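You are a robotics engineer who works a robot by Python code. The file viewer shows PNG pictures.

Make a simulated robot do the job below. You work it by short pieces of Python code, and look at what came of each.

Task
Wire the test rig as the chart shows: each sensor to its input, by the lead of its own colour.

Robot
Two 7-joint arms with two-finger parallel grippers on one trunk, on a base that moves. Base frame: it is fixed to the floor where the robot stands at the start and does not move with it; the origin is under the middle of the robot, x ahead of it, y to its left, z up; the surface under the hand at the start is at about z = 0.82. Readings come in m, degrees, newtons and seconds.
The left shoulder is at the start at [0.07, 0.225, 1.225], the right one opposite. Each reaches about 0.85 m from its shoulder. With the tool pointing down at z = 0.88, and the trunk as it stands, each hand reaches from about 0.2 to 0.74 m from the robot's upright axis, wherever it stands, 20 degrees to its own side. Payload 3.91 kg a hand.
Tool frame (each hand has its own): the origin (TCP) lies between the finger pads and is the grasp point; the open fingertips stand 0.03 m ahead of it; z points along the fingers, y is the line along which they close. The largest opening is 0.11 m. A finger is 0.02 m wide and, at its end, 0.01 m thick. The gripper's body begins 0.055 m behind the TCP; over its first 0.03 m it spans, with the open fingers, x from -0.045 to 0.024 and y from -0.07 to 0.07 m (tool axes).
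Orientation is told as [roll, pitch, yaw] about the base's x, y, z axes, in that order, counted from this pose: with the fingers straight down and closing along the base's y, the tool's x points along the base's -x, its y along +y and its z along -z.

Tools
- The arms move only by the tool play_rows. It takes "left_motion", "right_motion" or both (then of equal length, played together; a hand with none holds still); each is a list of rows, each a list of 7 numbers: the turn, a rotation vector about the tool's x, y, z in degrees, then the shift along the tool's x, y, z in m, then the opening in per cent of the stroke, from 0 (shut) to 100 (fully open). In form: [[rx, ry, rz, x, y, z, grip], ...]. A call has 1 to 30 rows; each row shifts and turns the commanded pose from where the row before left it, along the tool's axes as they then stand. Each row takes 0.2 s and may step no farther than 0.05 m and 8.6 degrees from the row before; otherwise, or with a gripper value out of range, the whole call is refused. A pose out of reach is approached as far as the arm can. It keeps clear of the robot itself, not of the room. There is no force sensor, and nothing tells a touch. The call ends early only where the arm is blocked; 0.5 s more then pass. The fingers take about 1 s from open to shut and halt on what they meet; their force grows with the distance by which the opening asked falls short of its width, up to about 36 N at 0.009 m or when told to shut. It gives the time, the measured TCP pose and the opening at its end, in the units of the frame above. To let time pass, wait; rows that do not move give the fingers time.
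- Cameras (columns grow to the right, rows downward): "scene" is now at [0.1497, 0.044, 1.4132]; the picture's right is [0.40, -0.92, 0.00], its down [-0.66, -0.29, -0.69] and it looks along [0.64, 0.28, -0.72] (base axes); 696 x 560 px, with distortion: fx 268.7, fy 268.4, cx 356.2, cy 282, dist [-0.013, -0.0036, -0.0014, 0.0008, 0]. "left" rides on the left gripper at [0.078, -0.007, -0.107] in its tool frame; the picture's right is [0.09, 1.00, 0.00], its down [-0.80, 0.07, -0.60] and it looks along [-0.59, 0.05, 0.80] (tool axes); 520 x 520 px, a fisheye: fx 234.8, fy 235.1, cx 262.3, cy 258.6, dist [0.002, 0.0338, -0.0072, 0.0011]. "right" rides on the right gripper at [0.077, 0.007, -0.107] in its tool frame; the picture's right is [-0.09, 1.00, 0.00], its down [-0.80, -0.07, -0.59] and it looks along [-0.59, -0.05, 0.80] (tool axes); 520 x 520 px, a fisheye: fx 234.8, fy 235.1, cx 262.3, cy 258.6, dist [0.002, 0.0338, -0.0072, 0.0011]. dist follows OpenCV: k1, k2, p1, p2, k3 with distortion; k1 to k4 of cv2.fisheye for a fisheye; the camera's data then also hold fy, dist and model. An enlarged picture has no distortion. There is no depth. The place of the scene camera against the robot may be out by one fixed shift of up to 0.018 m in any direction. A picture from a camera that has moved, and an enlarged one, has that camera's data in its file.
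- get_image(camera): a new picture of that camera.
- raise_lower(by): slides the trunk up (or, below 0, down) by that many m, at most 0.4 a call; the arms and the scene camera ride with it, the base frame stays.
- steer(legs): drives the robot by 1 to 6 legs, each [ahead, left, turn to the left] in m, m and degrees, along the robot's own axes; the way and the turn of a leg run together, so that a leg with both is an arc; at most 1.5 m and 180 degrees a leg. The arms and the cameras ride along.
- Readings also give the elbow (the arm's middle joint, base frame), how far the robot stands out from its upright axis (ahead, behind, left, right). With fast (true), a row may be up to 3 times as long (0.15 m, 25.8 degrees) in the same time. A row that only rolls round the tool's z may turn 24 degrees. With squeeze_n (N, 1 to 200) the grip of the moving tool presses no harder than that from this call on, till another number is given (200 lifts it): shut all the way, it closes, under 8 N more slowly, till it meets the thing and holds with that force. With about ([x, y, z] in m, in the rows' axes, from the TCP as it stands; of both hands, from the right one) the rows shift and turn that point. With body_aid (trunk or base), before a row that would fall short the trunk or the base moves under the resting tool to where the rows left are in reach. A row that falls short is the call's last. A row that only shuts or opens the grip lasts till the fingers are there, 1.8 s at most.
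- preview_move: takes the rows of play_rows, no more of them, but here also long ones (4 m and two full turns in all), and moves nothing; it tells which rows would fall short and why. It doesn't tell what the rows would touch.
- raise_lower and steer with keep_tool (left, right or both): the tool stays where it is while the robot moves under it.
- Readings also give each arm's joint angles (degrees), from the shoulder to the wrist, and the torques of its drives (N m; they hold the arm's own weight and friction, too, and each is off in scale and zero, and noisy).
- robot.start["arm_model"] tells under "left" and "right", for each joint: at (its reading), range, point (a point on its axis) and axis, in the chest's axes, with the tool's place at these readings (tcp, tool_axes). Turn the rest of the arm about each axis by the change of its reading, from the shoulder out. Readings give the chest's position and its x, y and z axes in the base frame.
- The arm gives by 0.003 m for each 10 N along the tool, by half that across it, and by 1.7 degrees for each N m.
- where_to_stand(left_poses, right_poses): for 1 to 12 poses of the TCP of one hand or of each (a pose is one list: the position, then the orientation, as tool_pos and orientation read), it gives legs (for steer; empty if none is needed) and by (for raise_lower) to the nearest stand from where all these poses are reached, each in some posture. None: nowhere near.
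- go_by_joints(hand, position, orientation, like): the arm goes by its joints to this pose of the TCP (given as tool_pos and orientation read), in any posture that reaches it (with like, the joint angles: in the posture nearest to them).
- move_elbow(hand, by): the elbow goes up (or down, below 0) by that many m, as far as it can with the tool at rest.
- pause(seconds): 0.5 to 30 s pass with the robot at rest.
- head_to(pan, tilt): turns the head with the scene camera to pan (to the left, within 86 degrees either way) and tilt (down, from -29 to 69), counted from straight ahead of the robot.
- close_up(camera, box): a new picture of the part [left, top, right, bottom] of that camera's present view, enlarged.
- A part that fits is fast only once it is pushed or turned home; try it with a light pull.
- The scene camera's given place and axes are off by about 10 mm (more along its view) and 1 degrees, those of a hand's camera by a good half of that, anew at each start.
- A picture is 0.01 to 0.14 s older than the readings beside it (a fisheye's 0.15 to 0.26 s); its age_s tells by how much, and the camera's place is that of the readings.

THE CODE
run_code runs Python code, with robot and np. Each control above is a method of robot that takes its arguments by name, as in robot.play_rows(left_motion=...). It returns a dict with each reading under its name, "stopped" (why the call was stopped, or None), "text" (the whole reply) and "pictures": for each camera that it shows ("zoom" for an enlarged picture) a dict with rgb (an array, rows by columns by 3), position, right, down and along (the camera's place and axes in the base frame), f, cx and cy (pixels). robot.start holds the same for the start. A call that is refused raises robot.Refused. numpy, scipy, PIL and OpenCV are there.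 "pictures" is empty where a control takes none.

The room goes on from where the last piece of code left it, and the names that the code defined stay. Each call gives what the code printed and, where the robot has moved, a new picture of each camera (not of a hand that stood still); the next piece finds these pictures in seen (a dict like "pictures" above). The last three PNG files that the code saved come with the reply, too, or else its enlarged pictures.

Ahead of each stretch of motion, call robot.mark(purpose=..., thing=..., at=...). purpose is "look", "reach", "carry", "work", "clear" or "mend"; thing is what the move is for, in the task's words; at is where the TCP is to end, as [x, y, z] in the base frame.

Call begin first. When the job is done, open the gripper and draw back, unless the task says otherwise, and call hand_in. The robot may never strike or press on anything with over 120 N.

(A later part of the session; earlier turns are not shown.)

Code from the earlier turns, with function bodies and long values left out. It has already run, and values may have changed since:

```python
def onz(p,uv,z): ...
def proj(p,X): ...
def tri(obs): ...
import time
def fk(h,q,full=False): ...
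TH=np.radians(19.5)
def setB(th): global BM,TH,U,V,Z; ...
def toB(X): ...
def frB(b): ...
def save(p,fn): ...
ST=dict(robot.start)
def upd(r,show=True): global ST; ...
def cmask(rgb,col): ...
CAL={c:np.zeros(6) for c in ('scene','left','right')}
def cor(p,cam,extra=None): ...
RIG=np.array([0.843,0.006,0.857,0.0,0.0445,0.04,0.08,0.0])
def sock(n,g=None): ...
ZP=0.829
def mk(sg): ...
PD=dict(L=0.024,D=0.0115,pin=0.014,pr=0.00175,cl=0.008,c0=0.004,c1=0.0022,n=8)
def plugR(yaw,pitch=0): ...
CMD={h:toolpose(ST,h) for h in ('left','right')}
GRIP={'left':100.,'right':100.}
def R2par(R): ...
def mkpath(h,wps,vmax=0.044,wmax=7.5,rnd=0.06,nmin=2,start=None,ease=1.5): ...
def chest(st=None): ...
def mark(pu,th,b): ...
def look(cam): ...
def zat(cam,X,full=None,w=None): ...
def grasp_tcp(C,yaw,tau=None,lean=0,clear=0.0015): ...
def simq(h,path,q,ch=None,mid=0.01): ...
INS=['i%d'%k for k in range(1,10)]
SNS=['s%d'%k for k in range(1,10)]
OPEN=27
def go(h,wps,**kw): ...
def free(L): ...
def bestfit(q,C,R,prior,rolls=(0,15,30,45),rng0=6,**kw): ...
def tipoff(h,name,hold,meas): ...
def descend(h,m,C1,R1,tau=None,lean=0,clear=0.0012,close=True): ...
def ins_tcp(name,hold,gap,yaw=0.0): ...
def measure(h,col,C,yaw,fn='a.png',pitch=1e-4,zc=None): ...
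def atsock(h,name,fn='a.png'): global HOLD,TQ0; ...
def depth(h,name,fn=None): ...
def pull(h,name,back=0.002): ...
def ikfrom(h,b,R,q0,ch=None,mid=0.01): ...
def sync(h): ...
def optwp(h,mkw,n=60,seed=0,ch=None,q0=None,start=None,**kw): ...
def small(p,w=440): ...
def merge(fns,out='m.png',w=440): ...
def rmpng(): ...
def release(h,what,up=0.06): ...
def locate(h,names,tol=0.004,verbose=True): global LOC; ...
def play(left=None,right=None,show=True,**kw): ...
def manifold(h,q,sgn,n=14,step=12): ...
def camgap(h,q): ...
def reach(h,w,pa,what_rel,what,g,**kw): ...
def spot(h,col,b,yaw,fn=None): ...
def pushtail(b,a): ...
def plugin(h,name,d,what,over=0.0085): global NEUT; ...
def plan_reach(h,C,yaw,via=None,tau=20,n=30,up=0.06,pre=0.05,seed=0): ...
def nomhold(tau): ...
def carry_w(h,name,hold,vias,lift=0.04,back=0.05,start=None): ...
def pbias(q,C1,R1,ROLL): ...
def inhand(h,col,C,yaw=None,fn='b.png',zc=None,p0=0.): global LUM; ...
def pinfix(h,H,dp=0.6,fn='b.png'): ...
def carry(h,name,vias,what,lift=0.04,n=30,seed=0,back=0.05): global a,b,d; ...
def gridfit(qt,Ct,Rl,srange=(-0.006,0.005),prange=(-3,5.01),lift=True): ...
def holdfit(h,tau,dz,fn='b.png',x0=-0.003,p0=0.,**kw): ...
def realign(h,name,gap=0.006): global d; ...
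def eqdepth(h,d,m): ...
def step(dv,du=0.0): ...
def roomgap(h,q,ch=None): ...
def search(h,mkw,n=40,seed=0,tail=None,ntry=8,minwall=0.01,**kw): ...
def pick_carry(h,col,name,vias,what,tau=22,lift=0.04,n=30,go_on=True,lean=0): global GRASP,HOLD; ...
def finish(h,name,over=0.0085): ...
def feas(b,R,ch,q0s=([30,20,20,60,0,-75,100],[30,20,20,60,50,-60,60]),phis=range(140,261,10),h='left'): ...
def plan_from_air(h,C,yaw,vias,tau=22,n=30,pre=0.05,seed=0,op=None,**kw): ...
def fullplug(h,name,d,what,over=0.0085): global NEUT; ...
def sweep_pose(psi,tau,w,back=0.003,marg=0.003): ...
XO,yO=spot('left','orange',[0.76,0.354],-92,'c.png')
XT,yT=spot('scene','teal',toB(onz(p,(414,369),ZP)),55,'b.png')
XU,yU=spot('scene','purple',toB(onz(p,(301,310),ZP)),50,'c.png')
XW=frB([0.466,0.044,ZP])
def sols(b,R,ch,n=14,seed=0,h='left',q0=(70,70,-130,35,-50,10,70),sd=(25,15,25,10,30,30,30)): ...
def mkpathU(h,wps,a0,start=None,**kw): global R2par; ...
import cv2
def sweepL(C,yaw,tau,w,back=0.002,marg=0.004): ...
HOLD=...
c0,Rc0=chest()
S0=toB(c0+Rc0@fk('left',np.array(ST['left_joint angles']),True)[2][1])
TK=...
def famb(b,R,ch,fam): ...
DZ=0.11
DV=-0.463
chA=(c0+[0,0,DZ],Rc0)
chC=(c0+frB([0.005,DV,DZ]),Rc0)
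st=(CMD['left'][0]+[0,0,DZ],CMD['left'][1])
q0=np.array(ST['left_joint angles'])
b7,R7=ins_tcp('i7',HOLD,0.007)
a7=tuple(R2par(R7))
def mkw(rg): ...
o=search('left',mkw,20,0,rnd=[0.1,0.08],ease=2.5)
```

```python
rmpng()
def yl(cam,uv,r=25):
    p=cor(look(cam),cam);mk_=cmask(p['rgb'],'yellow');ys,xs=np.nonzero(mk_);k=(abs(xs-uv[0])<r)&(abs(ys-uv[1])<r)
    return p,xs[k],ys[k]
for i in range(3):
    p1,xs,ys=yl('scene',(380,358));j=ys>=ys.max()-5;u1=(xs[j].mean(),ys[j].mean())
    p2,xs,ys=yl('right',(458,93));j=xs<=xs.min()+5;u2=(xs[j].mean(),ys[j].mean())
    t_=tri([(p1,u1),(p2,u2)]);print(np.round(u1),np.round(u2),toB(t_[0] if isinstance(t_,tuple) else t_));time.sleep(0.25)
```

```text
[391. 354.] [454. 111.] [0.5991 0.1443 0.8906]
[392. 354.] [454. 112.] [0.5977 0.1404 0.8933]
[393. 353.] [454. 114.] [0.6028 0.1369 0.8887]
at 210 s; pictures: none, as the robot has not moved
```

```python
rmpng()
def mkw(rg):
    return [(np.array([0.63,0.05,1.19]),(rg.uniform(-60,-45),rg.uniform(25,35),rg.uniform(-5,5)),0),(np.array([0.68,-0.10,1.04]),(rg.uniform(-50,-35),22,0),0)]
o=search('left',mkw,10,0,rnd=[0.08],ease=2.5)
if o:
    print(o[2][::3].round());play(left=o[1])
    q_=np.array(ST['left_joint angles']);c0,Rc0=chest()
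    for f in np.linspace(0.1,1,10):
        ch=(c0+frB([0.005,DV,0])*f,Rc0);q_,e,mg,ez,Q=simq('left',[(CMD['left'][0],CMD['left'][1],0)]*2,q_,ch);print(round(f,1),q_.round(),round(e,4),round(ez,2),round(roomgap('left',q_,ch)[0],3))
```

```text
path 12 rows, margin 4 camgap 0.168 elbow z 1.35 chart,wall [0.252 0.305] q end [  86.    9. -109.   34.  -58.   -1.  131.] [[-60.0, 26.0, 2.0], [-40.0, 22.0, 0.0]]
[[ 106.   66.  -84.  119.  -80.  -18.  148.]
 [ 107.   57.  -98.  108.  -71.  -12.  136.]
 [  99.   38. -105.   83.  -64.  -10.  133.]
 [  89.   16. -107.   48.  -59.   -4.  133.]]
t 214.1 stopped None
  left B [ 0.6755 -0.1014  1.039 ] ori [  0.6    -22.     -40.7846] w 0.0108 q [84.0, 10.3, -100.6, 36.2, -60.9, -8.1, 127.0] elb [0.5204 0.2364 1.3461]
  robot B [0.0876 0.3562] -50.6 chest z 1.3793
   left meas-cmd mm [-4.5 -1.4 -1. ]
0.1 [ 84.  24. -99.  55. -61. -13. 131.] 0.0 1.35 0.238
0.2 [ 84.  34. -99.  70. -62. -16. 134.] 0.0 1.35 0.235
0.3 [ 84.  43. -99.  81. -62. -18. 135.] 0.0 1.35 0.236
0.4 [ 84.  52. -99.  90. -61. -20. 136.] 0.0 1.36 0.238
0.5 [  84.   61. -100.   99.  -60.  -21.  134.] 0.0 1.36 0.242
0.6 [  84.   70. -100.  105.  -58.  -21.  132.] 0.0 1.36 0.246
0.7 [  84.   79. -101.  111.  -56.  -21.  127.] 0.0 1.37 0.252
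0.8 [  83.   88. -102.  116.  -54.  -21.  122.] 0.0 1.37 0.262
0.9 [  82.   97. -103.  119.  -51.  -19.  116.] 0.0 1.38 0.277
1.0 [  81.  106. -104.  121.  -49.  -17.  108.] 0.0 1.39 0.301
at 214 s; pictures: scene, left
```

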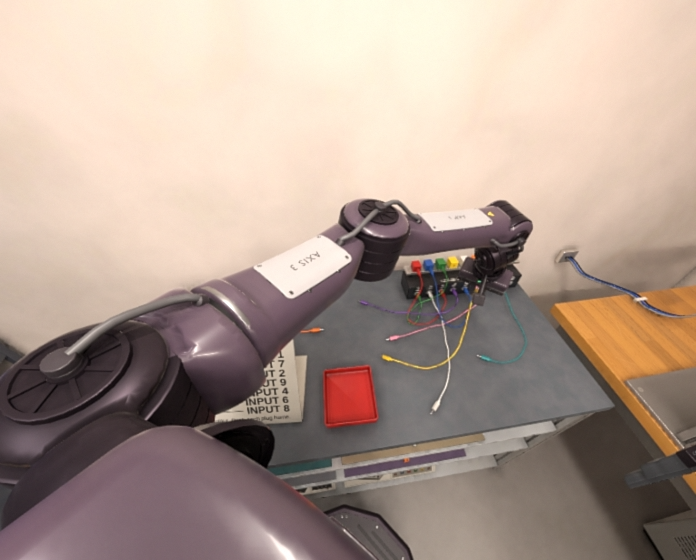

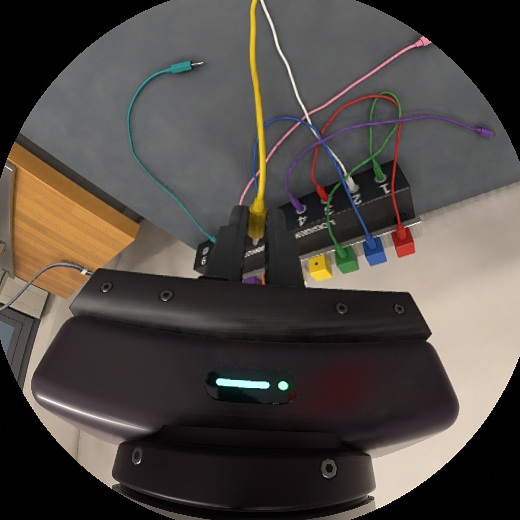

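```python
rmpng();psi=np.radians(ST['robot x, y, heading'][2])-TH;dv,du=DV,0.002
r=upd(robot.steer(legs=[[float(du*np.cos(psi)+dv*np.sin(psi)),float(-du*np.sin(psi)+dv*np.cos(psi)),0.0]],keep_tool='left'));sync('left');sync('right');print(r['text'][-400:]);print(GRIP)
```

```text
t 225.9 stopped None
  left B [ 0.6726 -0.1012  1.0388] ori [  0.5    -22.     -41.0846] w 0.0108 q [80.7, 105.6, -102.5, 121.1, -49.3, -17.4, 109.2] elb [0.4926 0.2144 1.3831]
  robot B [ 0.085 -0.103] -51.3 chest z 1.3795

right_joint torques: [10.89, -2.79, 6.29, -7.93, 0.11, 0.06, 0.22]
right_elbow: [0.0688, -0.533, 1.5597]
trunk travel left (down, up): [-0.874, 0.066]
robot x, y, heading: [0.1164, -0.0655, -30.2]
stands out: [0.389, 0.265, 0.582, 0.501]
chest position: [0.1207, -0.0661, 1.3795]
chest axes: [[0.8645, -0.5027, -0.0028], [0.5027, 0.8645, -0.0005], [0.0027, -0.001, 1.0]]
head pan, tilt: [42.1, 45.1]
{'left': 0.0, 'right': 100.0}
at 226 s; pictures: scene, right, left
```

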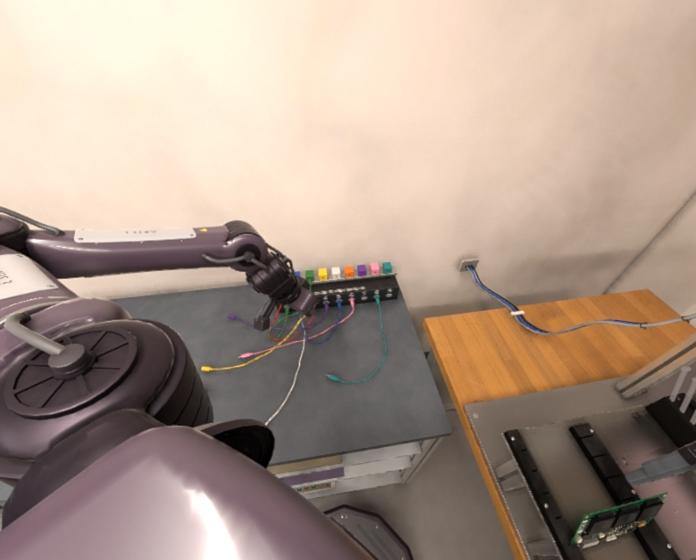

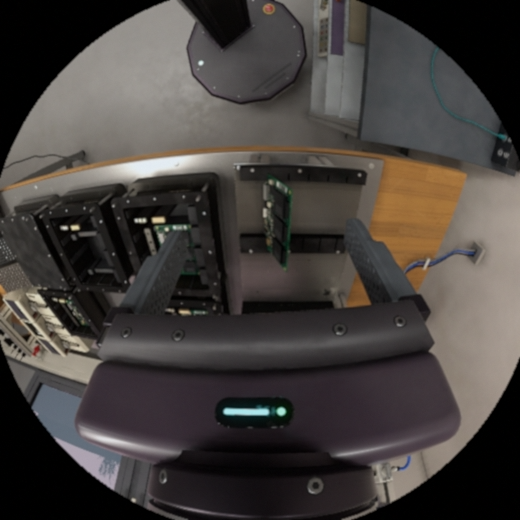

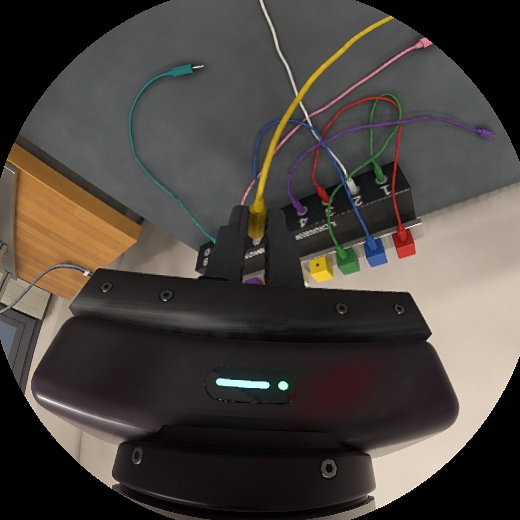

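```python
rmpng();p=cor(look('scene'),'scene');print(toB(onz(p,(207,369),ZP)),toB(onz(p,(245,355),ZP)))
b,a=b7,a7;mark('carry','yellow lead, plug to input 7',b7)
def mkw(rg):
    return [(np.array([0.705,-0.255,0.975])+rg.uniform(-.008,.008,3),(rg.uniform(-25,-10),rg.uniform(20,30),rg.uniform(-6,6)),0),(b+[-0.045,0,0.014],(rg.uniform(-6,0),a[1]+rg.uniform(0,5),0),0),(b,a,0)]
o=search('left',mkw,20,0,tail=pushtail(b,a),rnd=[0.07,0.025])
if o:
    play(left=o[1]);d=atsock('left','i7');merge(['a.png'],w=450)
```

```text
[0.6619 0.2148 0.8254] [0.6932 0.1093 0.8254]
path 10 rows, margin 16 camgap 0.17 elbow z 1.27 chart,wall [0.3   0.168] q end [  67.   38. -104.   44.  -48.  -11.  151.] [[-13.0, 24.0, 4.0], [-6.0, 22.0, 0.0], [-0.0, 20.0, 0.0]]
t 228.4 stopped None
  left B [ 0.8049 -0.2877  0.8781] ori [  0.     -19.8     -0.3846] w 0.0108 q [66.2, 39.9, -100.5, 46.7, -48.5, -13.6, 149.5] elb [ 0.5823 -0.0753  1.2809]
  robot B [ 0.085  -0.1028] -51.3 chest z 1.3819
   left meas-cmd mm [ 0.1 -0.2  1.3]
locate ['i7', 'i9'] res [0.2 0.3] corr [ 0.1 -0.1  0.4 -0.3 -0.6  0.3]
in-hand tip change mm [ 0.04 -0.32 -0.01] 0.39 24
i7 tip-socket mm [-7.14 -1.67  0.23] axis yaw,pitch [-0.02 -0.16] meas-cmd [-0.1 -1.6  0.3]
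at 228 s; pictures: scene, left, m.png
```

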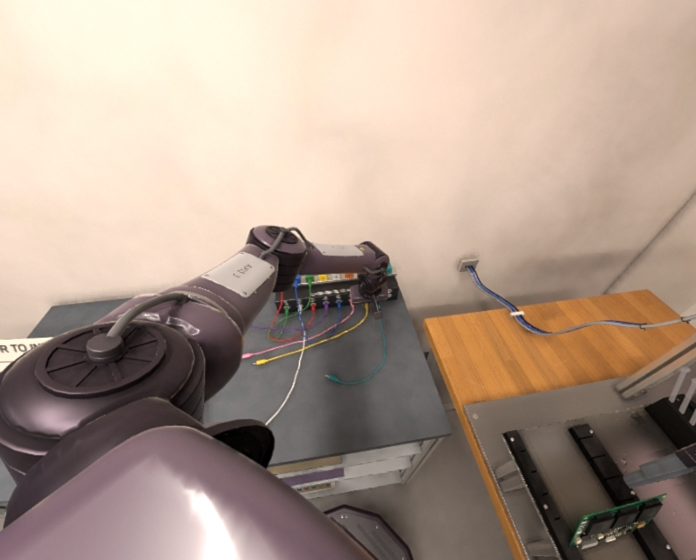

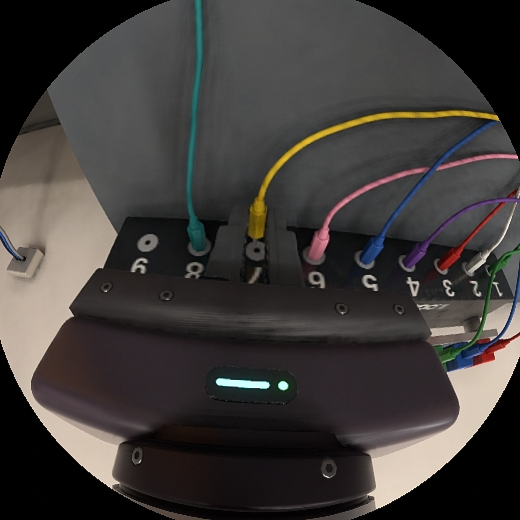

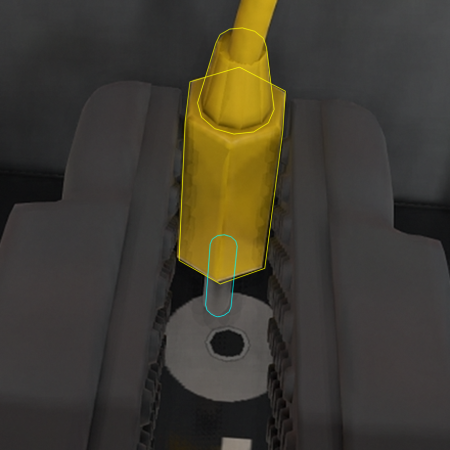

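```python
fullplug('left','i7',d,'yellow plug into input 7')
```

```text
i7 tip-socket mm [3.28 0.76 0.66] axis yaw,pitch [-0.08 -0.21] meas-cmd [-2.3 -0.8  1. ]
   F [ 4.5 -1.5 -4.3] n 1
i7 tip-socket mm [14.19  0.36  0.03] axis yaw,pitch [-0.1  -1.16] meas-cmd [-7.8 -1.3  1. ]
   F [17.9 -4.9 -7.4] n 1
i7 tip-socket mm [13.91  0.6   0.27] axis yaw,pitch [-0.06 -0.13] meas-cmd [ 1.9 -1.   0.6]
   F [ 3.3 -1.1 -3.8] n 1
SEATED i7 [65.7, 36.6, -100.1, 37.9, -47.9, -9.9, 145.4]
at 231 s; pictures: scene, left, m.png
```

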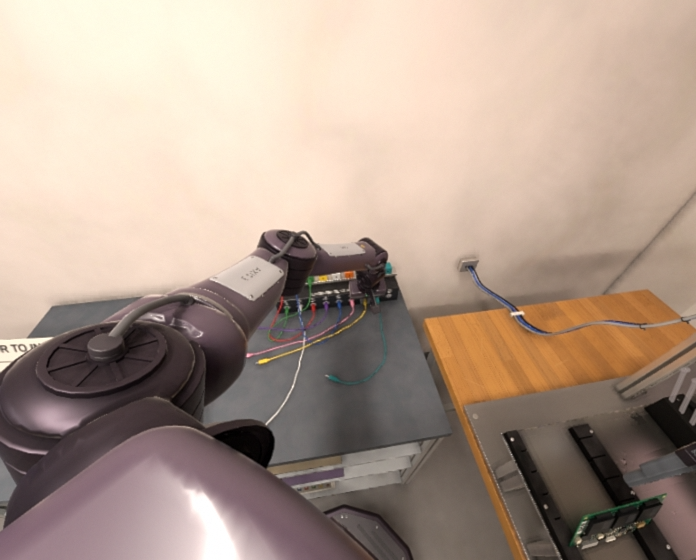

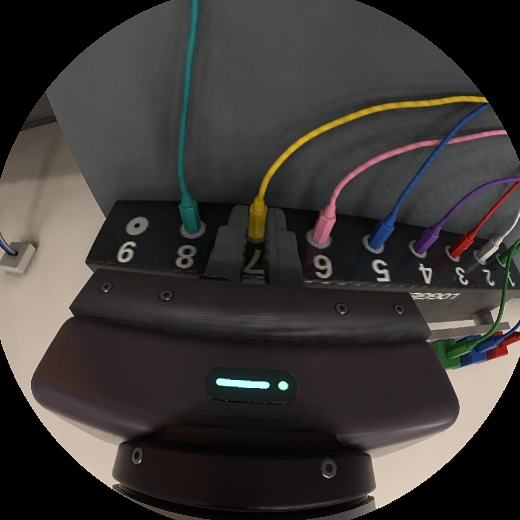

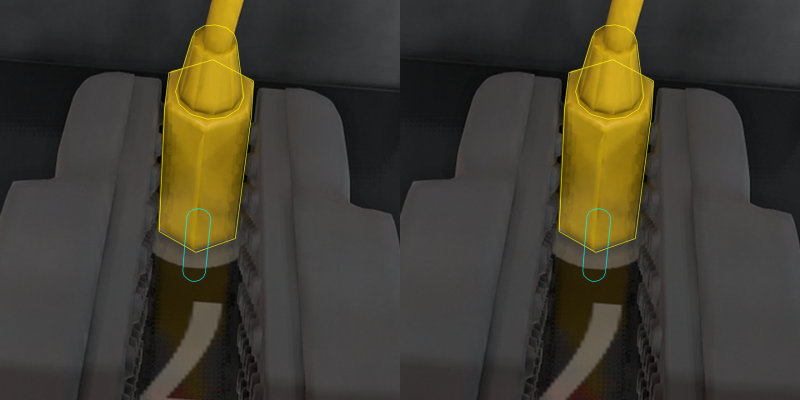

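```python
rmpng();p=cor(look('scene'),'scene');LUM=False
X,yaw=spot('scene','yellow',toB(onz(p,(262,362),ZP)),100,'a.png');merge(['a.png'],w=330)
b0=toB(CMD['left'][0]);q0=np.array(ST['left_joint angles'])
pa=mkpath('left',[(b0+[-0.008,0,0.07],(0,22,0),OPEN)]);q_,e,mg,ez,Q=simq('left',pa,q0)
manifold('left',q_,1,n=3,step=20);manifold('left',q_,-1,n=12,step=20)
```

```text
yellow [0.6667 0.0535 0.8254] 99.0 0.7
1 [  80.   45. -114.   58.  -52.  -11.  158.] [ 0.598 -0.068  1.335]
1 [  86.   42. -128.   59.  -47.   -4.  166.] [ 0.597 -0.084  1.355]
1 [  92.   38. -143.   61.  -41.    2.  175.] [ 0.594 -0.103  1.375]
-1 [ 65.  47. -83.  55. -58. -25. 144.] [ 0.59  -0.045  1.292]
-1 [ 57.  47. -68.  55. -59. -33. 136.] [ 0.583 -0.038  1.271]
-1 [ 50.  45. -53.  55. -59. -40. 129.] [ 0.574 -0.033  1.248]
-1 [ 43.  43. -39.  55. -58. -48. 120.] [ 0.561 -0.03   1.226]
-1 [ 37.  39. -25.  56. -55. -56. 111.] [ 0.546 -0.029  1.203]
-1 [ 32.  35. -14.  58. -50. -63.  99.] [ 0.528 -0.031  1.181]
-1 [ 28.  30.  -5.  61. -41. -69.  86.] [ 0.509 -0.035  1.162]
-1 [ 25.  26.   0.  64. -29. -72.  72.] [ 0.491 -0.042  1.147]
-1 [ 24.  22.   4.  65. -17. -74.  58.] [ 0.476 -0.05   1.136]
-1 [ 23.  19.   6.  66.  -3. -75.  44.] [ 0.463 -0.06   1.13 ]
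-1 [ 24.  16.   7.  66.  11. -75.  29.] [ 0.454 -0.074  1.127]
-1 [ 26.  12.   9.  65.  24. -73.  15.] [ 0.447 -0.091  1.127]
at 231 s; pictures: m.png
```

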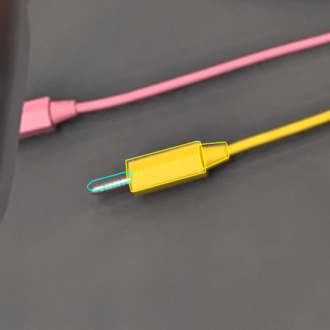

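```python
rmpng();release('left','yellow plug in input 7',0.07)
g,_=grasp_tcp(X,yaw,22);mark('reach','yellow lead, free plug',g)
play(left=pa)
r=upd(robot.move_elbow(hand='left',by=float(1.135-ST['left_elbow'][2])));sync('left')
g,o=plan_from_air('left',X,yaw,[[0.72,-0.14,0.985]],n=40)
if o: play(left=o[1])
```

```text
t 233.8 stopped None
  left B [ 0.8168 -0.2868  0.9485] ori [  0.3    -22.1     -0.1846] w 0.0295 q [74.9, 47.0, -101.5, 58.2, -55.6, -17.1, 152.8] elb [ 0.5972 -0.051   1.3191]
  robot B [ 0.085  -0.1028] -51.3 chest z 1.3784
   left meas-cmd mm [ 1.  -1.   1.9]
t 236.5 stopped None
  left B [ 0.8163 -0.2872  0.9488] ori [  0.     -21.8      0.0154] w 0.0295 q [26.1, 27.3, -0.6, 64.2, -34.9, -72.5, 77.8] elb [ 0.4962 -0.037   1.1463]
  robot B [ 0.085  -0.1028] -51.3 chest z 1.3774
path 16 rows, margin 14 camgap 0.14 elbow z 1.09 chart,wall [0.304 0.19 ] q end [ -14.   13.   37.   94.   -6. -100.  120.] [[51.0, 25.0, -7.0], [94.0, 26.0, -4.0], [99.0, 22.0, 0.0]]
t 240.1 stopped None
  left B [0.6695 0.0409 0.9009] ori [ -0.1    -21.8     98.9154] w 0.0295 q [-14.7, 13.8, 35.5, 94.9, 0.2, -100.0, 115.3] elb [0.3371 0.079  1.0956]
  robot B [ 0.085  -0.1028] -51.3 chest z 1.3781
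   left meas-cmd mm [ 0.7  0.9 -1.5]
at 240 s; pictures: scene, left
```

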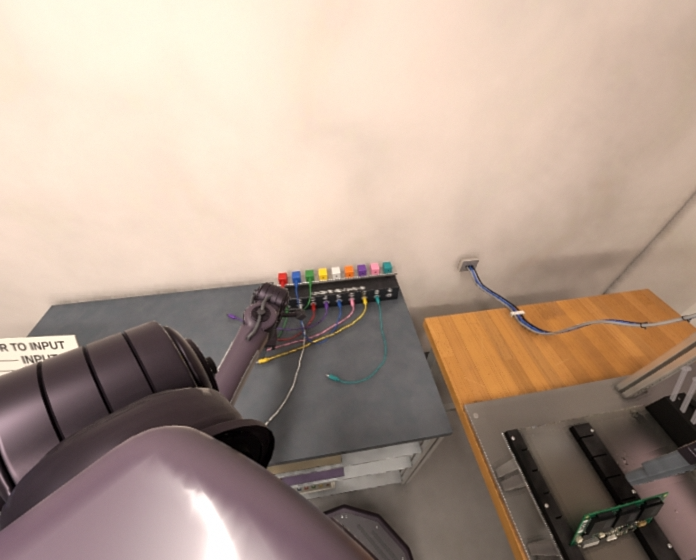

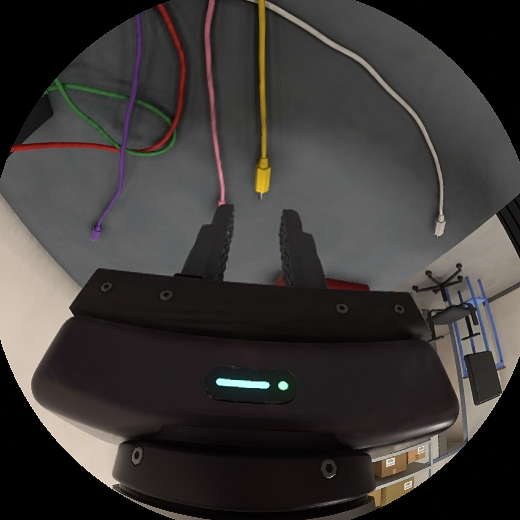

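```python
rmpng();time.sleep(0.6);LUM=False
m,C1,R1,ROLL,q=measure('left','yellow',X,yaw);merge(['a.png'],w=400)
qf=cor(LOC['full'],'left',CAL['left']+LOC['x']);ax=R1[:,0];ay=R1[:,1]
for px in [(212,120),(216,160),(220,185),(222,203)]:
    P_=onz(qf,px,0.821)-C1;print(px,'along',round(P_@ax*1000),'side',round(P_@ay*1000))
LUM=True;XW2,yW2=spot('left','white',toB(onz(qf,(441,225),ZP)),140);LUM=False
XU2,yU2=spot('left','purple',toB(onz(qf,(97,233),ZP)),59)
```

```text
locate [] res None corr [-0.  -0.  -0.  -0.3 -0.3  0.3]
plug [0.6659 0.0539 0.8254] [100.3  -0. ] roll 15 med 0.21 194 31 | free z [0.6658 0.0546 0.8245] [100.3   0.7] 0.24
tool z true/read/cam/cmd [0.9013 0.9009 0.9017 0.9024]
(212, 120) along -47 side -38
(216, 160) along -12 side -37
(220, 185) along 14 side -36
(222, 203) along 37 side -36
white [0.4656 0.0473 0.8254] 132.6 1.54
purple [0.8537 0.177  0.8254] 59.2 0.81
at 240 s; pictures: m.png
```

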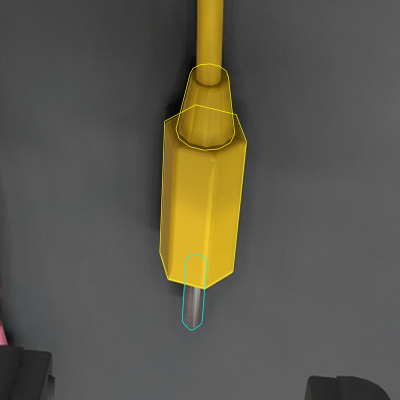

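```python
rmpng();pick_carry('left','yellow','s4',None,'',tau=22,go_on=False)
```

```text
t 243.0 stopped None
  left B [0.6702 0.0426 0.8524] ori [ -0.2    -21.9    100.5154] w 0.0108 q [-13.4, 14.4, 32.7, 85.9, 2.3, -92.9, 117.2] elb [0.3386 0.0768 1.094 ]
  robot B [ 0.085  -0.1028] -51.3 chest z 1.3781
   left meas-cmd mm [ 2.2  3.  -0.9]
locate [] res None corr [-0.  -0.  -0.  -0.   1.2  0.1]
tool z true/read/cam/cmd [0.8514 0.8524 0.8504 0.8533]
grid [(44, -3.8, 2.5, 24), (44, -1.6, 0.0, 28), (44, -1.6, 0.0, 24), (44, -1.8, 0.5, 24)]
hold centre [-0.001  -0.      0.0283] pitch 0.6 roll 26 tip [-0.0249 -0.0001  0.0376] 0.62 22
at 243 s; pictures: scene, left, b.png
```

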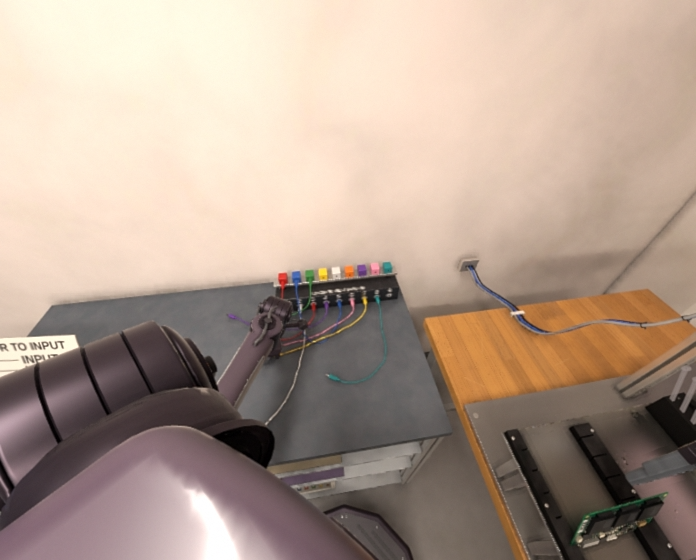

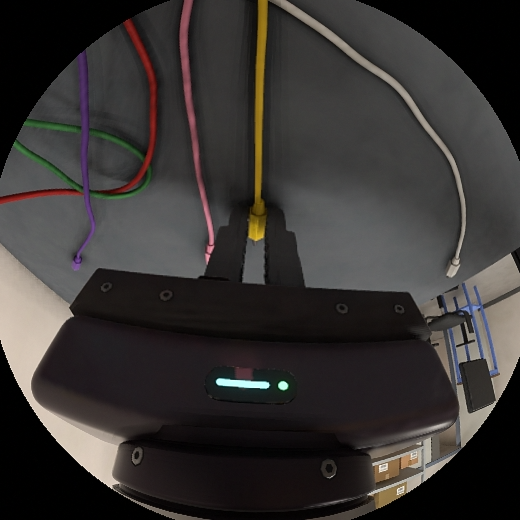

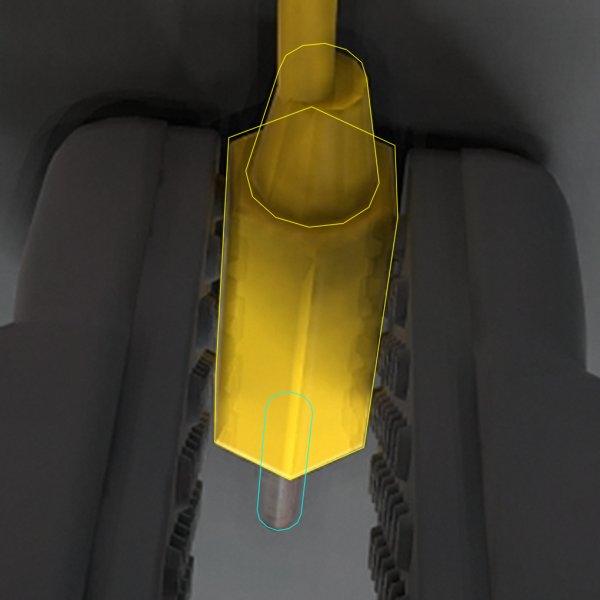

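```python
carry('left','s4',[[0.70,-0.07,1.01]],'yellow lead, free plug to the yellow sensor',n=40)
```

```text
path 19 rows, margin 16 camgap 0.131 elbow z 1.1 chart,wall [0.261 0.131] q end [ 14.  30.  22.  71. -42. -72.  67.] [[100.0, 24.0, -2.0], [35.0, 42.0, -9.0], [0.0, 25.0, 6.0], [0.0, 21.0, -0.0]]
t 247.3 stopped None
  left B [ 0.8448 -0.1519  0.9576] ori [ -0.3    -21.6      0.2154] w 0.0108 q [13.1, 31.0, 21.6, 71.6, -45.4, -70.4, 71.5] elb [0.4759 0.0251 1.1387]
  robot B [ 0.085  -0.1028] -51.3 chest z 1.3799
   left meas-cmd mm [0.7 0.6 0.4]
locate ['i9', 's4', 's5', 's6', 's7', 's8', 's9'] res [0.1 0.4 0.1 0.4 0.1 0.2 0.1] corr [-0.2  0.4  5.6  0.3  0.2  0.8]
in-hand tip change mm [-0.24  0.08  0.1 ] 0.56 23
s4 tip-socket mm [-3.96  0.23 -0.47] axis yaw,pitch [-0.01  0.17] meas-cmd [ 3.   0.3 -0.6]
at 247 s; pictures: scene, left, m.png
```

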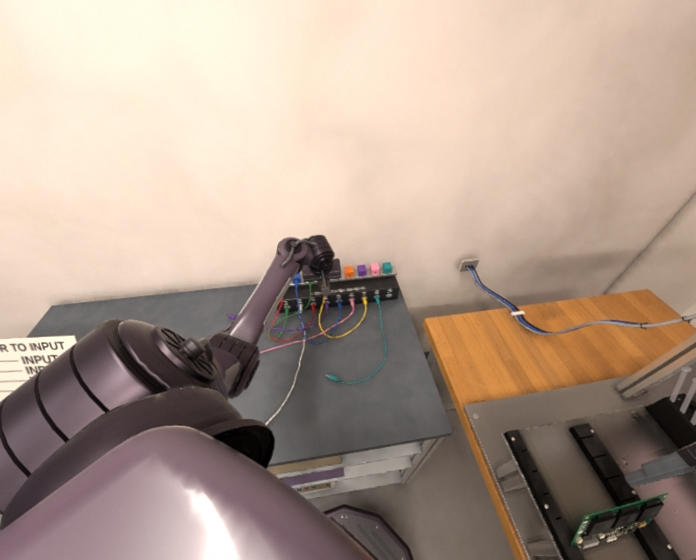

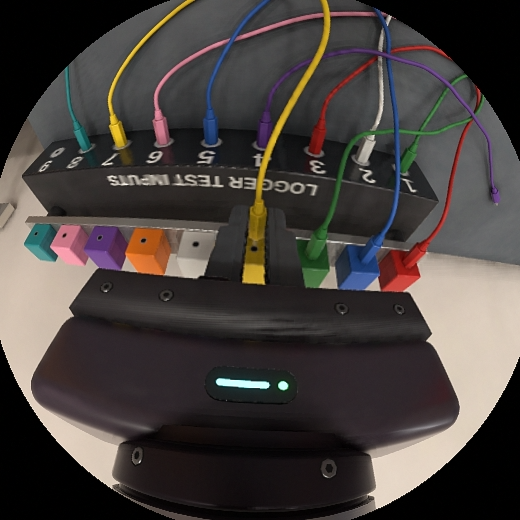

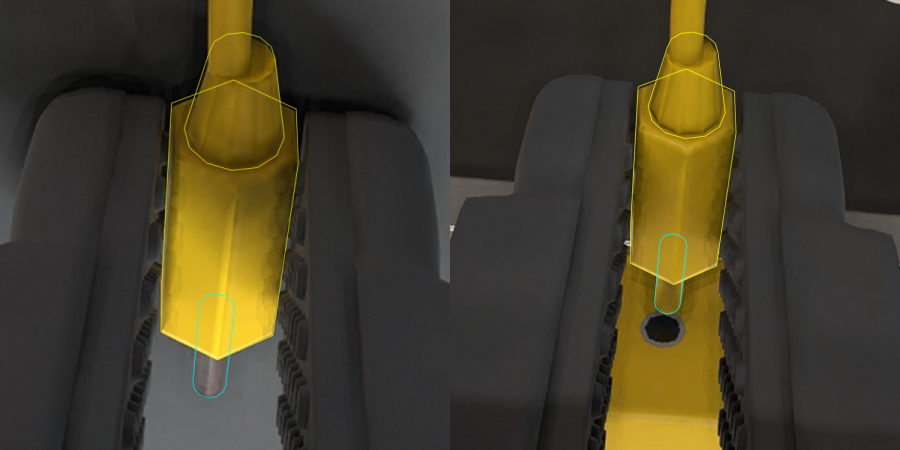

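```python
d[2]=-0.0007;fullplug('left','s4',d,'yellow plug into the yellow sensor')
```

```text
s4 tip-socket mm [ 2.33 -0.13  0.25] axis yaw,pitch [0.19 0.33] meas-cmd [-0.3  0.1 -0.7]
   F [ 2.8 -1.  -2.6] n 6
s4 tip-socket mm [14.16 -0.14  0.11] axis yaw,pitch [-0.1  -0.32] meas-cmd [-5.   0.2 -0.4]
   F [17.1 -0.8 -3.5] n 5
s4 tip-socket mm [14.19 -0.2  -0.04] axis yaw,pitch [-0.01  0.35] meas-cmd [ 5.2  0.1 -1. ]
   F [-3.1 -0.2 -1.9] n 5
SEATED s4 [16.2, 32.8, 19.6, 67.0, -43.4, -68.8, 69.3]
at 250 s; pictures: scene, left, m.png
```

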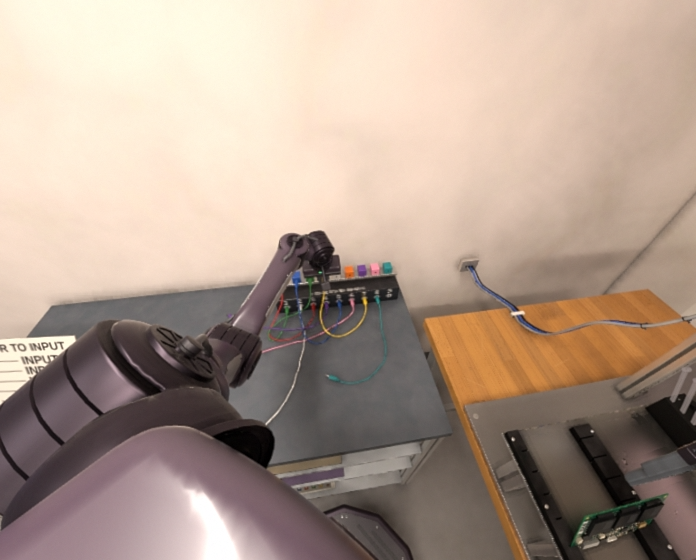

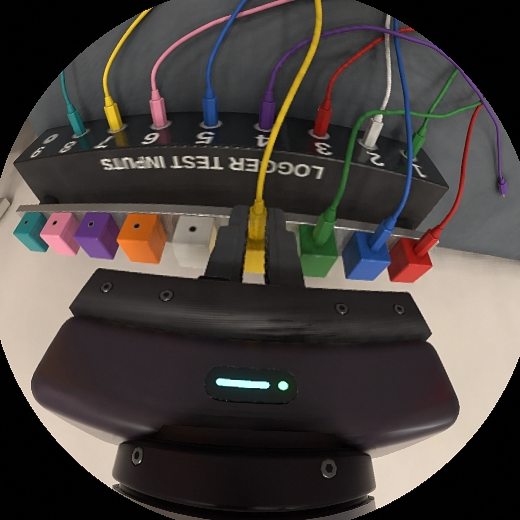

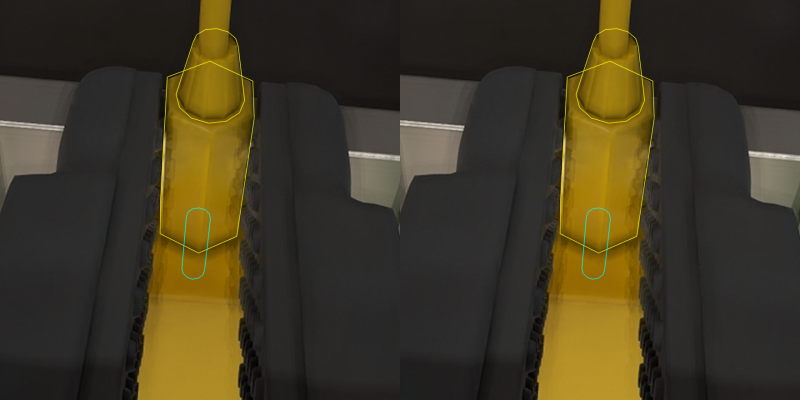

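```python
rmpng();X,yaw=XU2,59.2
g,o=plan_reach('left',X,yaw,via=[0.84,0.06,1.015],tau=22,up=0.05)
if o:
    reach('left',o[0],o[1],'yellow plug in the yellow sensor','purple lead, free plug',g)
    time.sleep(0.6);LUM=False;m,C1,R1,ROLL,q=measure('left','purple',X,yaw);merge(['a.png'],w=400)
```

```text
path 12 rows, margin 32 camgap 0.132 elbow z 1.13 chart,wall [0.201 0.126] q end [ -3.  39.  44.  54. -27. -69.  89.] [[0.0, 25.0, 0.0], [33.0, 27.0, 3.0], [56.0, 24.0, -2.0], [59.0, 22.0, 0.0]]
t 254.6 stopped None
  left B [0.8507 0.1661 0.9003] ori [  0.     -21.9     59.2154] w 0.0298 q [-2.1, 39.3, 44.4, 53.7, -26.7, -68.6, 88.4] elb [0.4638 0.1079 1.1555]
  robot B [ 0.085  -0.1028] -51.3 chest z 1.3801
   left meas-cmd mm [ 4.   0.9 -2.1]
locate [] res None corr [-0.  -0.  -0.   0.5 -0.3  0.3]
plug [0.8537 0.1759 0.8254] [57.9 -0. ] roll 27 med 0.33 194 27 | free z [0.8546 0.1776 0.8229] [57.8  1.3] 0.22
tool z true/read/cam/cmd [0.9007 0.9003 0.9011 0.9024]
at 255 s; pictures: scene, left, m.png
```

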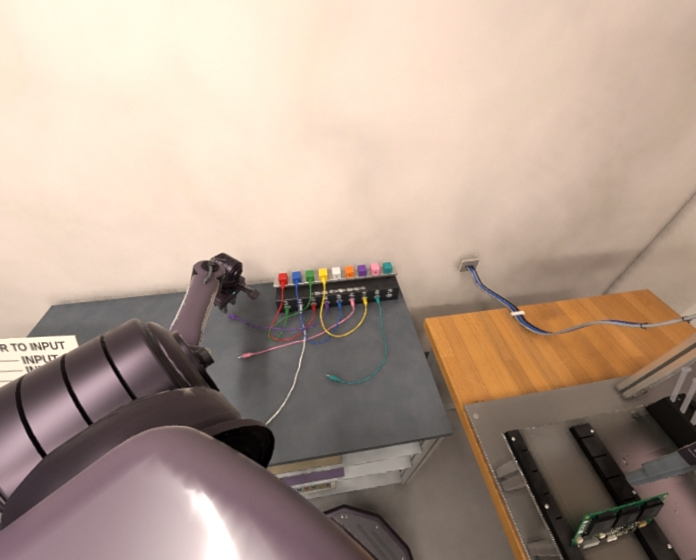

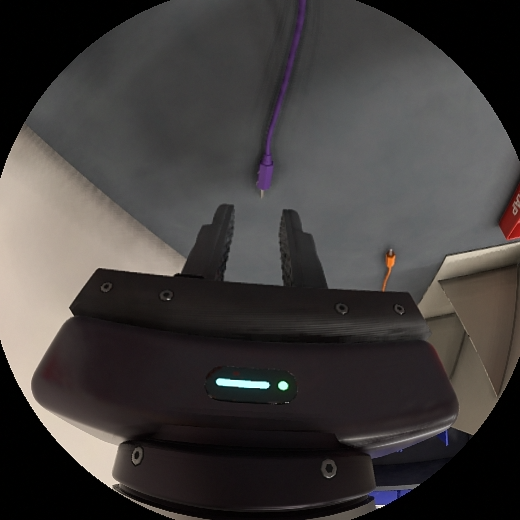

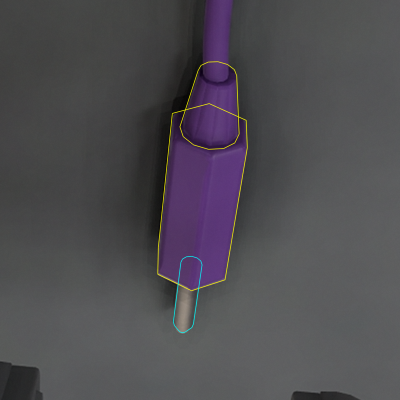

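```python
rmpng();pick_carry('left','purple','s7',None,'',tau=22,go_on=False)
```

```text
t 257.2 stopped None
  left B [0.8441 0.1635 0.8533] ori [  0.4    -22.1     57.8154] w 0.0102 q [-0.4, 39.5, 37.8, 45.5, -21.4, -60.8, 86.4] elb [0.4707 0.0976 1.1573]
  robot B [ 0.085  -0.1028] -51.3 chest z 1.3801
   left meas-cmd mm [ 2.1 -0.2 -0.6]
locate [] res None corr [-0.  -0.  -0.   0.2  0.  -0. ]
tool z true/read/cam/cmd [0.8533 0.8533 0.8532 0.8539]
grid [(47, 4.0, 0.0, 28), (47, 4.0, 0.0, 24), (46, 3.6, 0.5, 24), (46, 3.8, 0.5, 28)]
hold centre [-0.0062  0.0001  0.0325] pitch 0.4 roll 29 tip [-0.0301  0.0001  0.042 ] 0.34 15
at 257 s; pictures: scene, left, b.png
```

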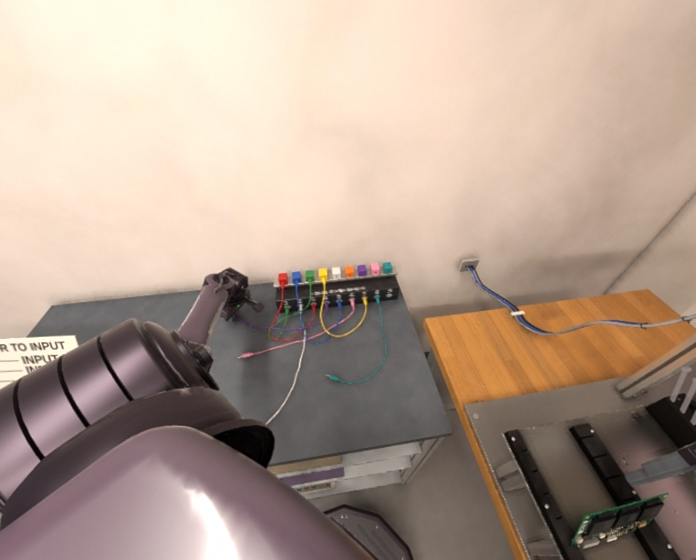

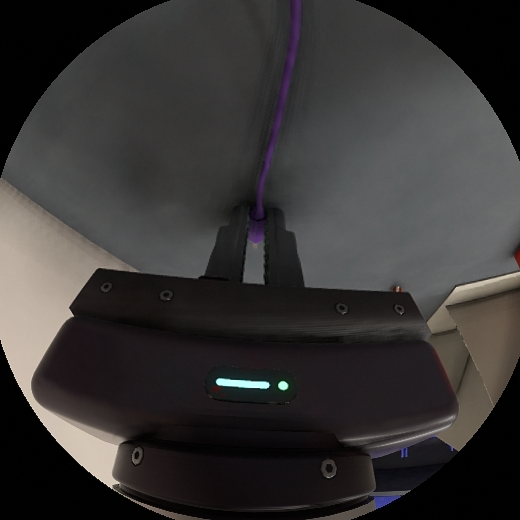

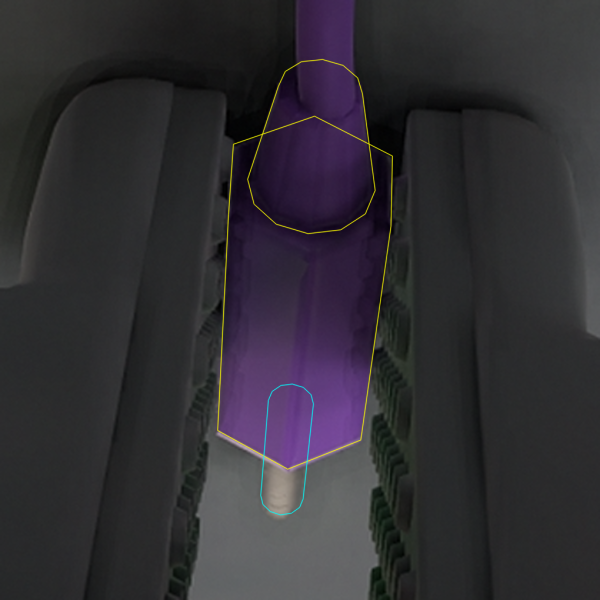

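```python
carry('left','s7',[[0.76,0.07,1.02],[0.73,-0.17,1.02]],'purple lead, free plug to the purple sensor',n=40)
```

```text
path 17 rows, margin 20 camgap 0.125 elbow z 1.09 chart,wall [0.21  0.132] q end [ 32.  29.  -3.  56. -37. -70.  79.] [[58.0, 30.0, -1.0], [42.0, 24.0, 3.0], [11.0, 24.0, -7.0], [-0.0, 33.0, -0.0], [-0.0, 22.0, 0.0]]
t 261.1 stopped None
  left B [ 0.8389 -0.2854  0.9586] ori [  0.     -22.      -0.1846] w 0.0102 q [30.2, 28.6, -1.2, 59.2, -35.7, -70.9, 76.7] elb [ 0.5121 -0.0418  1.1595]
  robot B [ 0.085  -0.1028] -51.3 chest z 1.3779
   left meas-cmd mm [ 1.2  2.1 -0.6]
locate ['i9', 's5', 's6', 's7', 's8', 's9'] res [0.3 0.4 0.4 0.4 0.2 0.4] corr [ 0.4 -0.4 -1.2 -0.  -0.   1.7]
in-hand tip change mm [-0.25 -0.07  0.1 ] 0.34 21
s7 tip-socket mm [-4.45  1.7  -2.18] axis yaw,pitch [0.02 0.21] meas-cmd [ 2.5  1.8 -2.3]
at 261 s; pictures: scene, left, m.png
```

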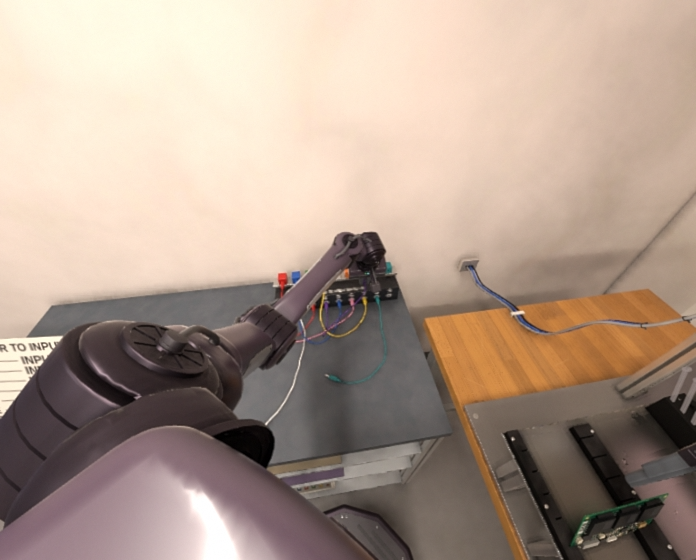

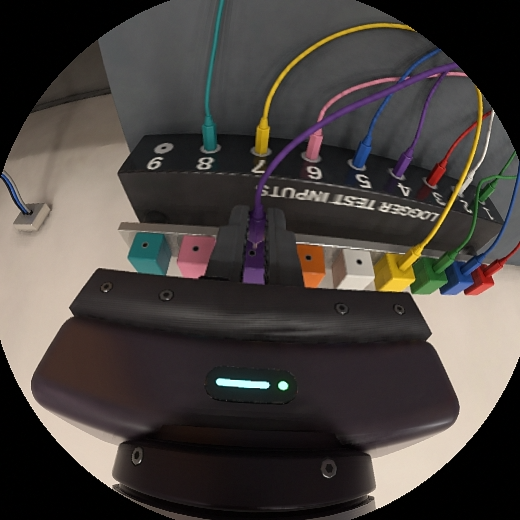

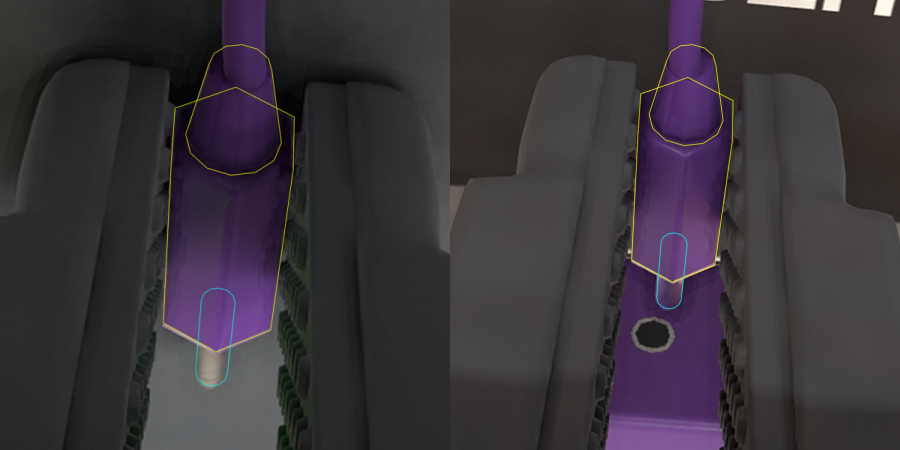

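```python
fullplug('left','s7',d,'purple plug into the purple sensor')
```

```text
s7 tip-socket mm [ 3.15 -0.6  -0.58] axis yaw,pitch [ 0.22 -0.04] meas-cmd [ 0.2  0.9 -2.7]
   F [ 2.8 -1.2  1.7] n 5
s7 tip-socket mm [13.68  0.1  -0.99] axis yaw,pitch [ 0.16 -0.64] meas-cmd [-5.9  1.5 -2.7]
   F [14.1 -4.   1. ] n 5
s7 tip-socket mm [15.54  0.15 -0.84] axis yaw,pitch [0.24 0.32] meas-cmd [ 6.   1.7 -3.3]
   F [-8.3 -1.2  4.2] n 5
SEATED s7 [34.3, 29.2, -3.2, 53.5, -33.4, -68.9, 74.2]
at 265 s; pictures: scene, left, m.png
```

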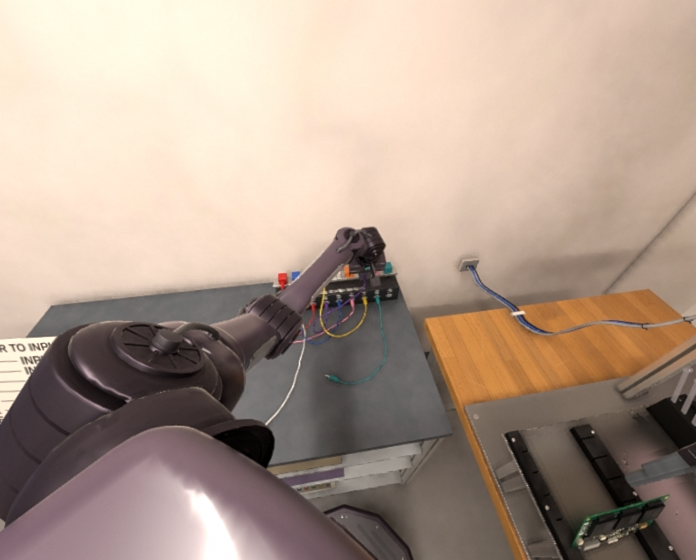

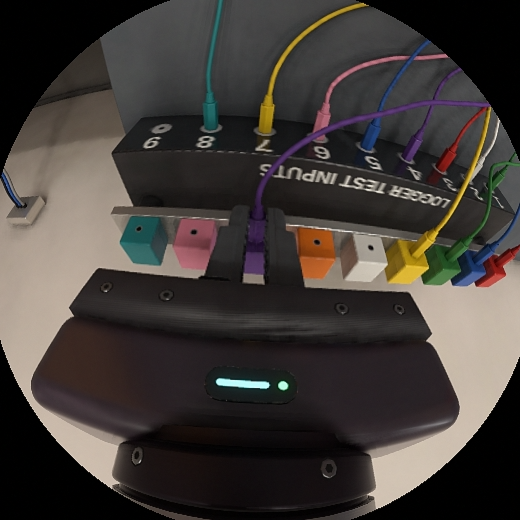

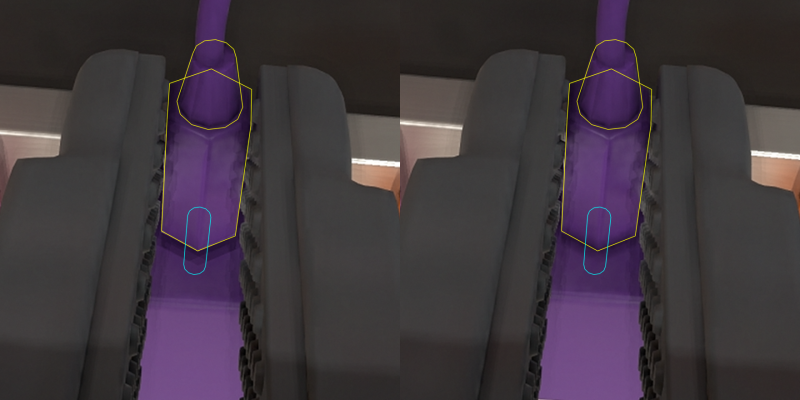

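```python
rmpng();m=locate('left',free(INS)+free(SNS));print(PD)
COLS={'s1':'red','s2':'blue','s3':'green','s4':'yellow','s5':'white','s6':'orange','s7':'purple','s8':'pink','s9':'teal','i1':'green','i2':'white','i3':'red','i4':'purple','i5':'blue','i6':'pink','i7':'yellow','i8':'teal','i9':'orange'}
def seatcrop(h,n,half=0.022,out=300,full=None,x=None):
    C_=sock(n)-U*0.010;z=zat(h,C_,LOC['full'] if h!='scene' else None);q_=cor(z,h,CAL[h]+(LOC['x'] if h!='scene' else 0))
    uv=proj(q_,C_);sc=q_['f']/((C_-q_['position'])@q_['along']);r_=half*sc;k=out/(2*r_)
    M=np.array([[k,0,out/2-k*uv[0]],[0,k,out/2-k*uv[1]]]);im=cv2.warpAffine(q_['rgb'],M,(out,out),flags=cv2.INTER_CUBIC)
    im=np.clip((im/255.)**0.75*255,0,255).astype(np.uint8).copy()
    Rr=plugR(RIG[3])
    for s_,col in ((0,(0,255,255)),(-PD['L'],(255,255,0))):
        for t in np.linspace(0,2*np.pi,18,endpoint=False):
            P_=proj(q_,sock(n)+Rr@[s_,0.006*np.cos(t),0.006*np.sin(t)]);P_=M@np.r_[P_,1];cv2.circle(im,(int(round(P_[0])),int(round(P_[1]))),1,col,-1)
    cv2.putText(im,n,(5,20),0,0.6,(255,255,255),2);return im
ims=[seatcrop('left',n) for n in ['s1','s2','s3','s4','i1','i2','i3','i4','i5','i6','i7','i8']]
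save(np.vstack([np.hstack(ims[i:i+4]) for i in (0,4,8)]),'m.png')
```

```text
locate ['i9', 's5', 's6', 's8', 's9'] res [1.4 0.5 0.2 0.3 0.5] corr [ 1.1 -1.1  2.5 -0.3  0.7 -0.7]
{'L': 0.0235, 'D': 0.01045, 'pin': 0.0139, 'pr': 0.00166, 'cl': 0.0086, 'c0': 0.00415, 'c1': 0.0026, 'n': 6}
at 265 s; pictures: m.png
```

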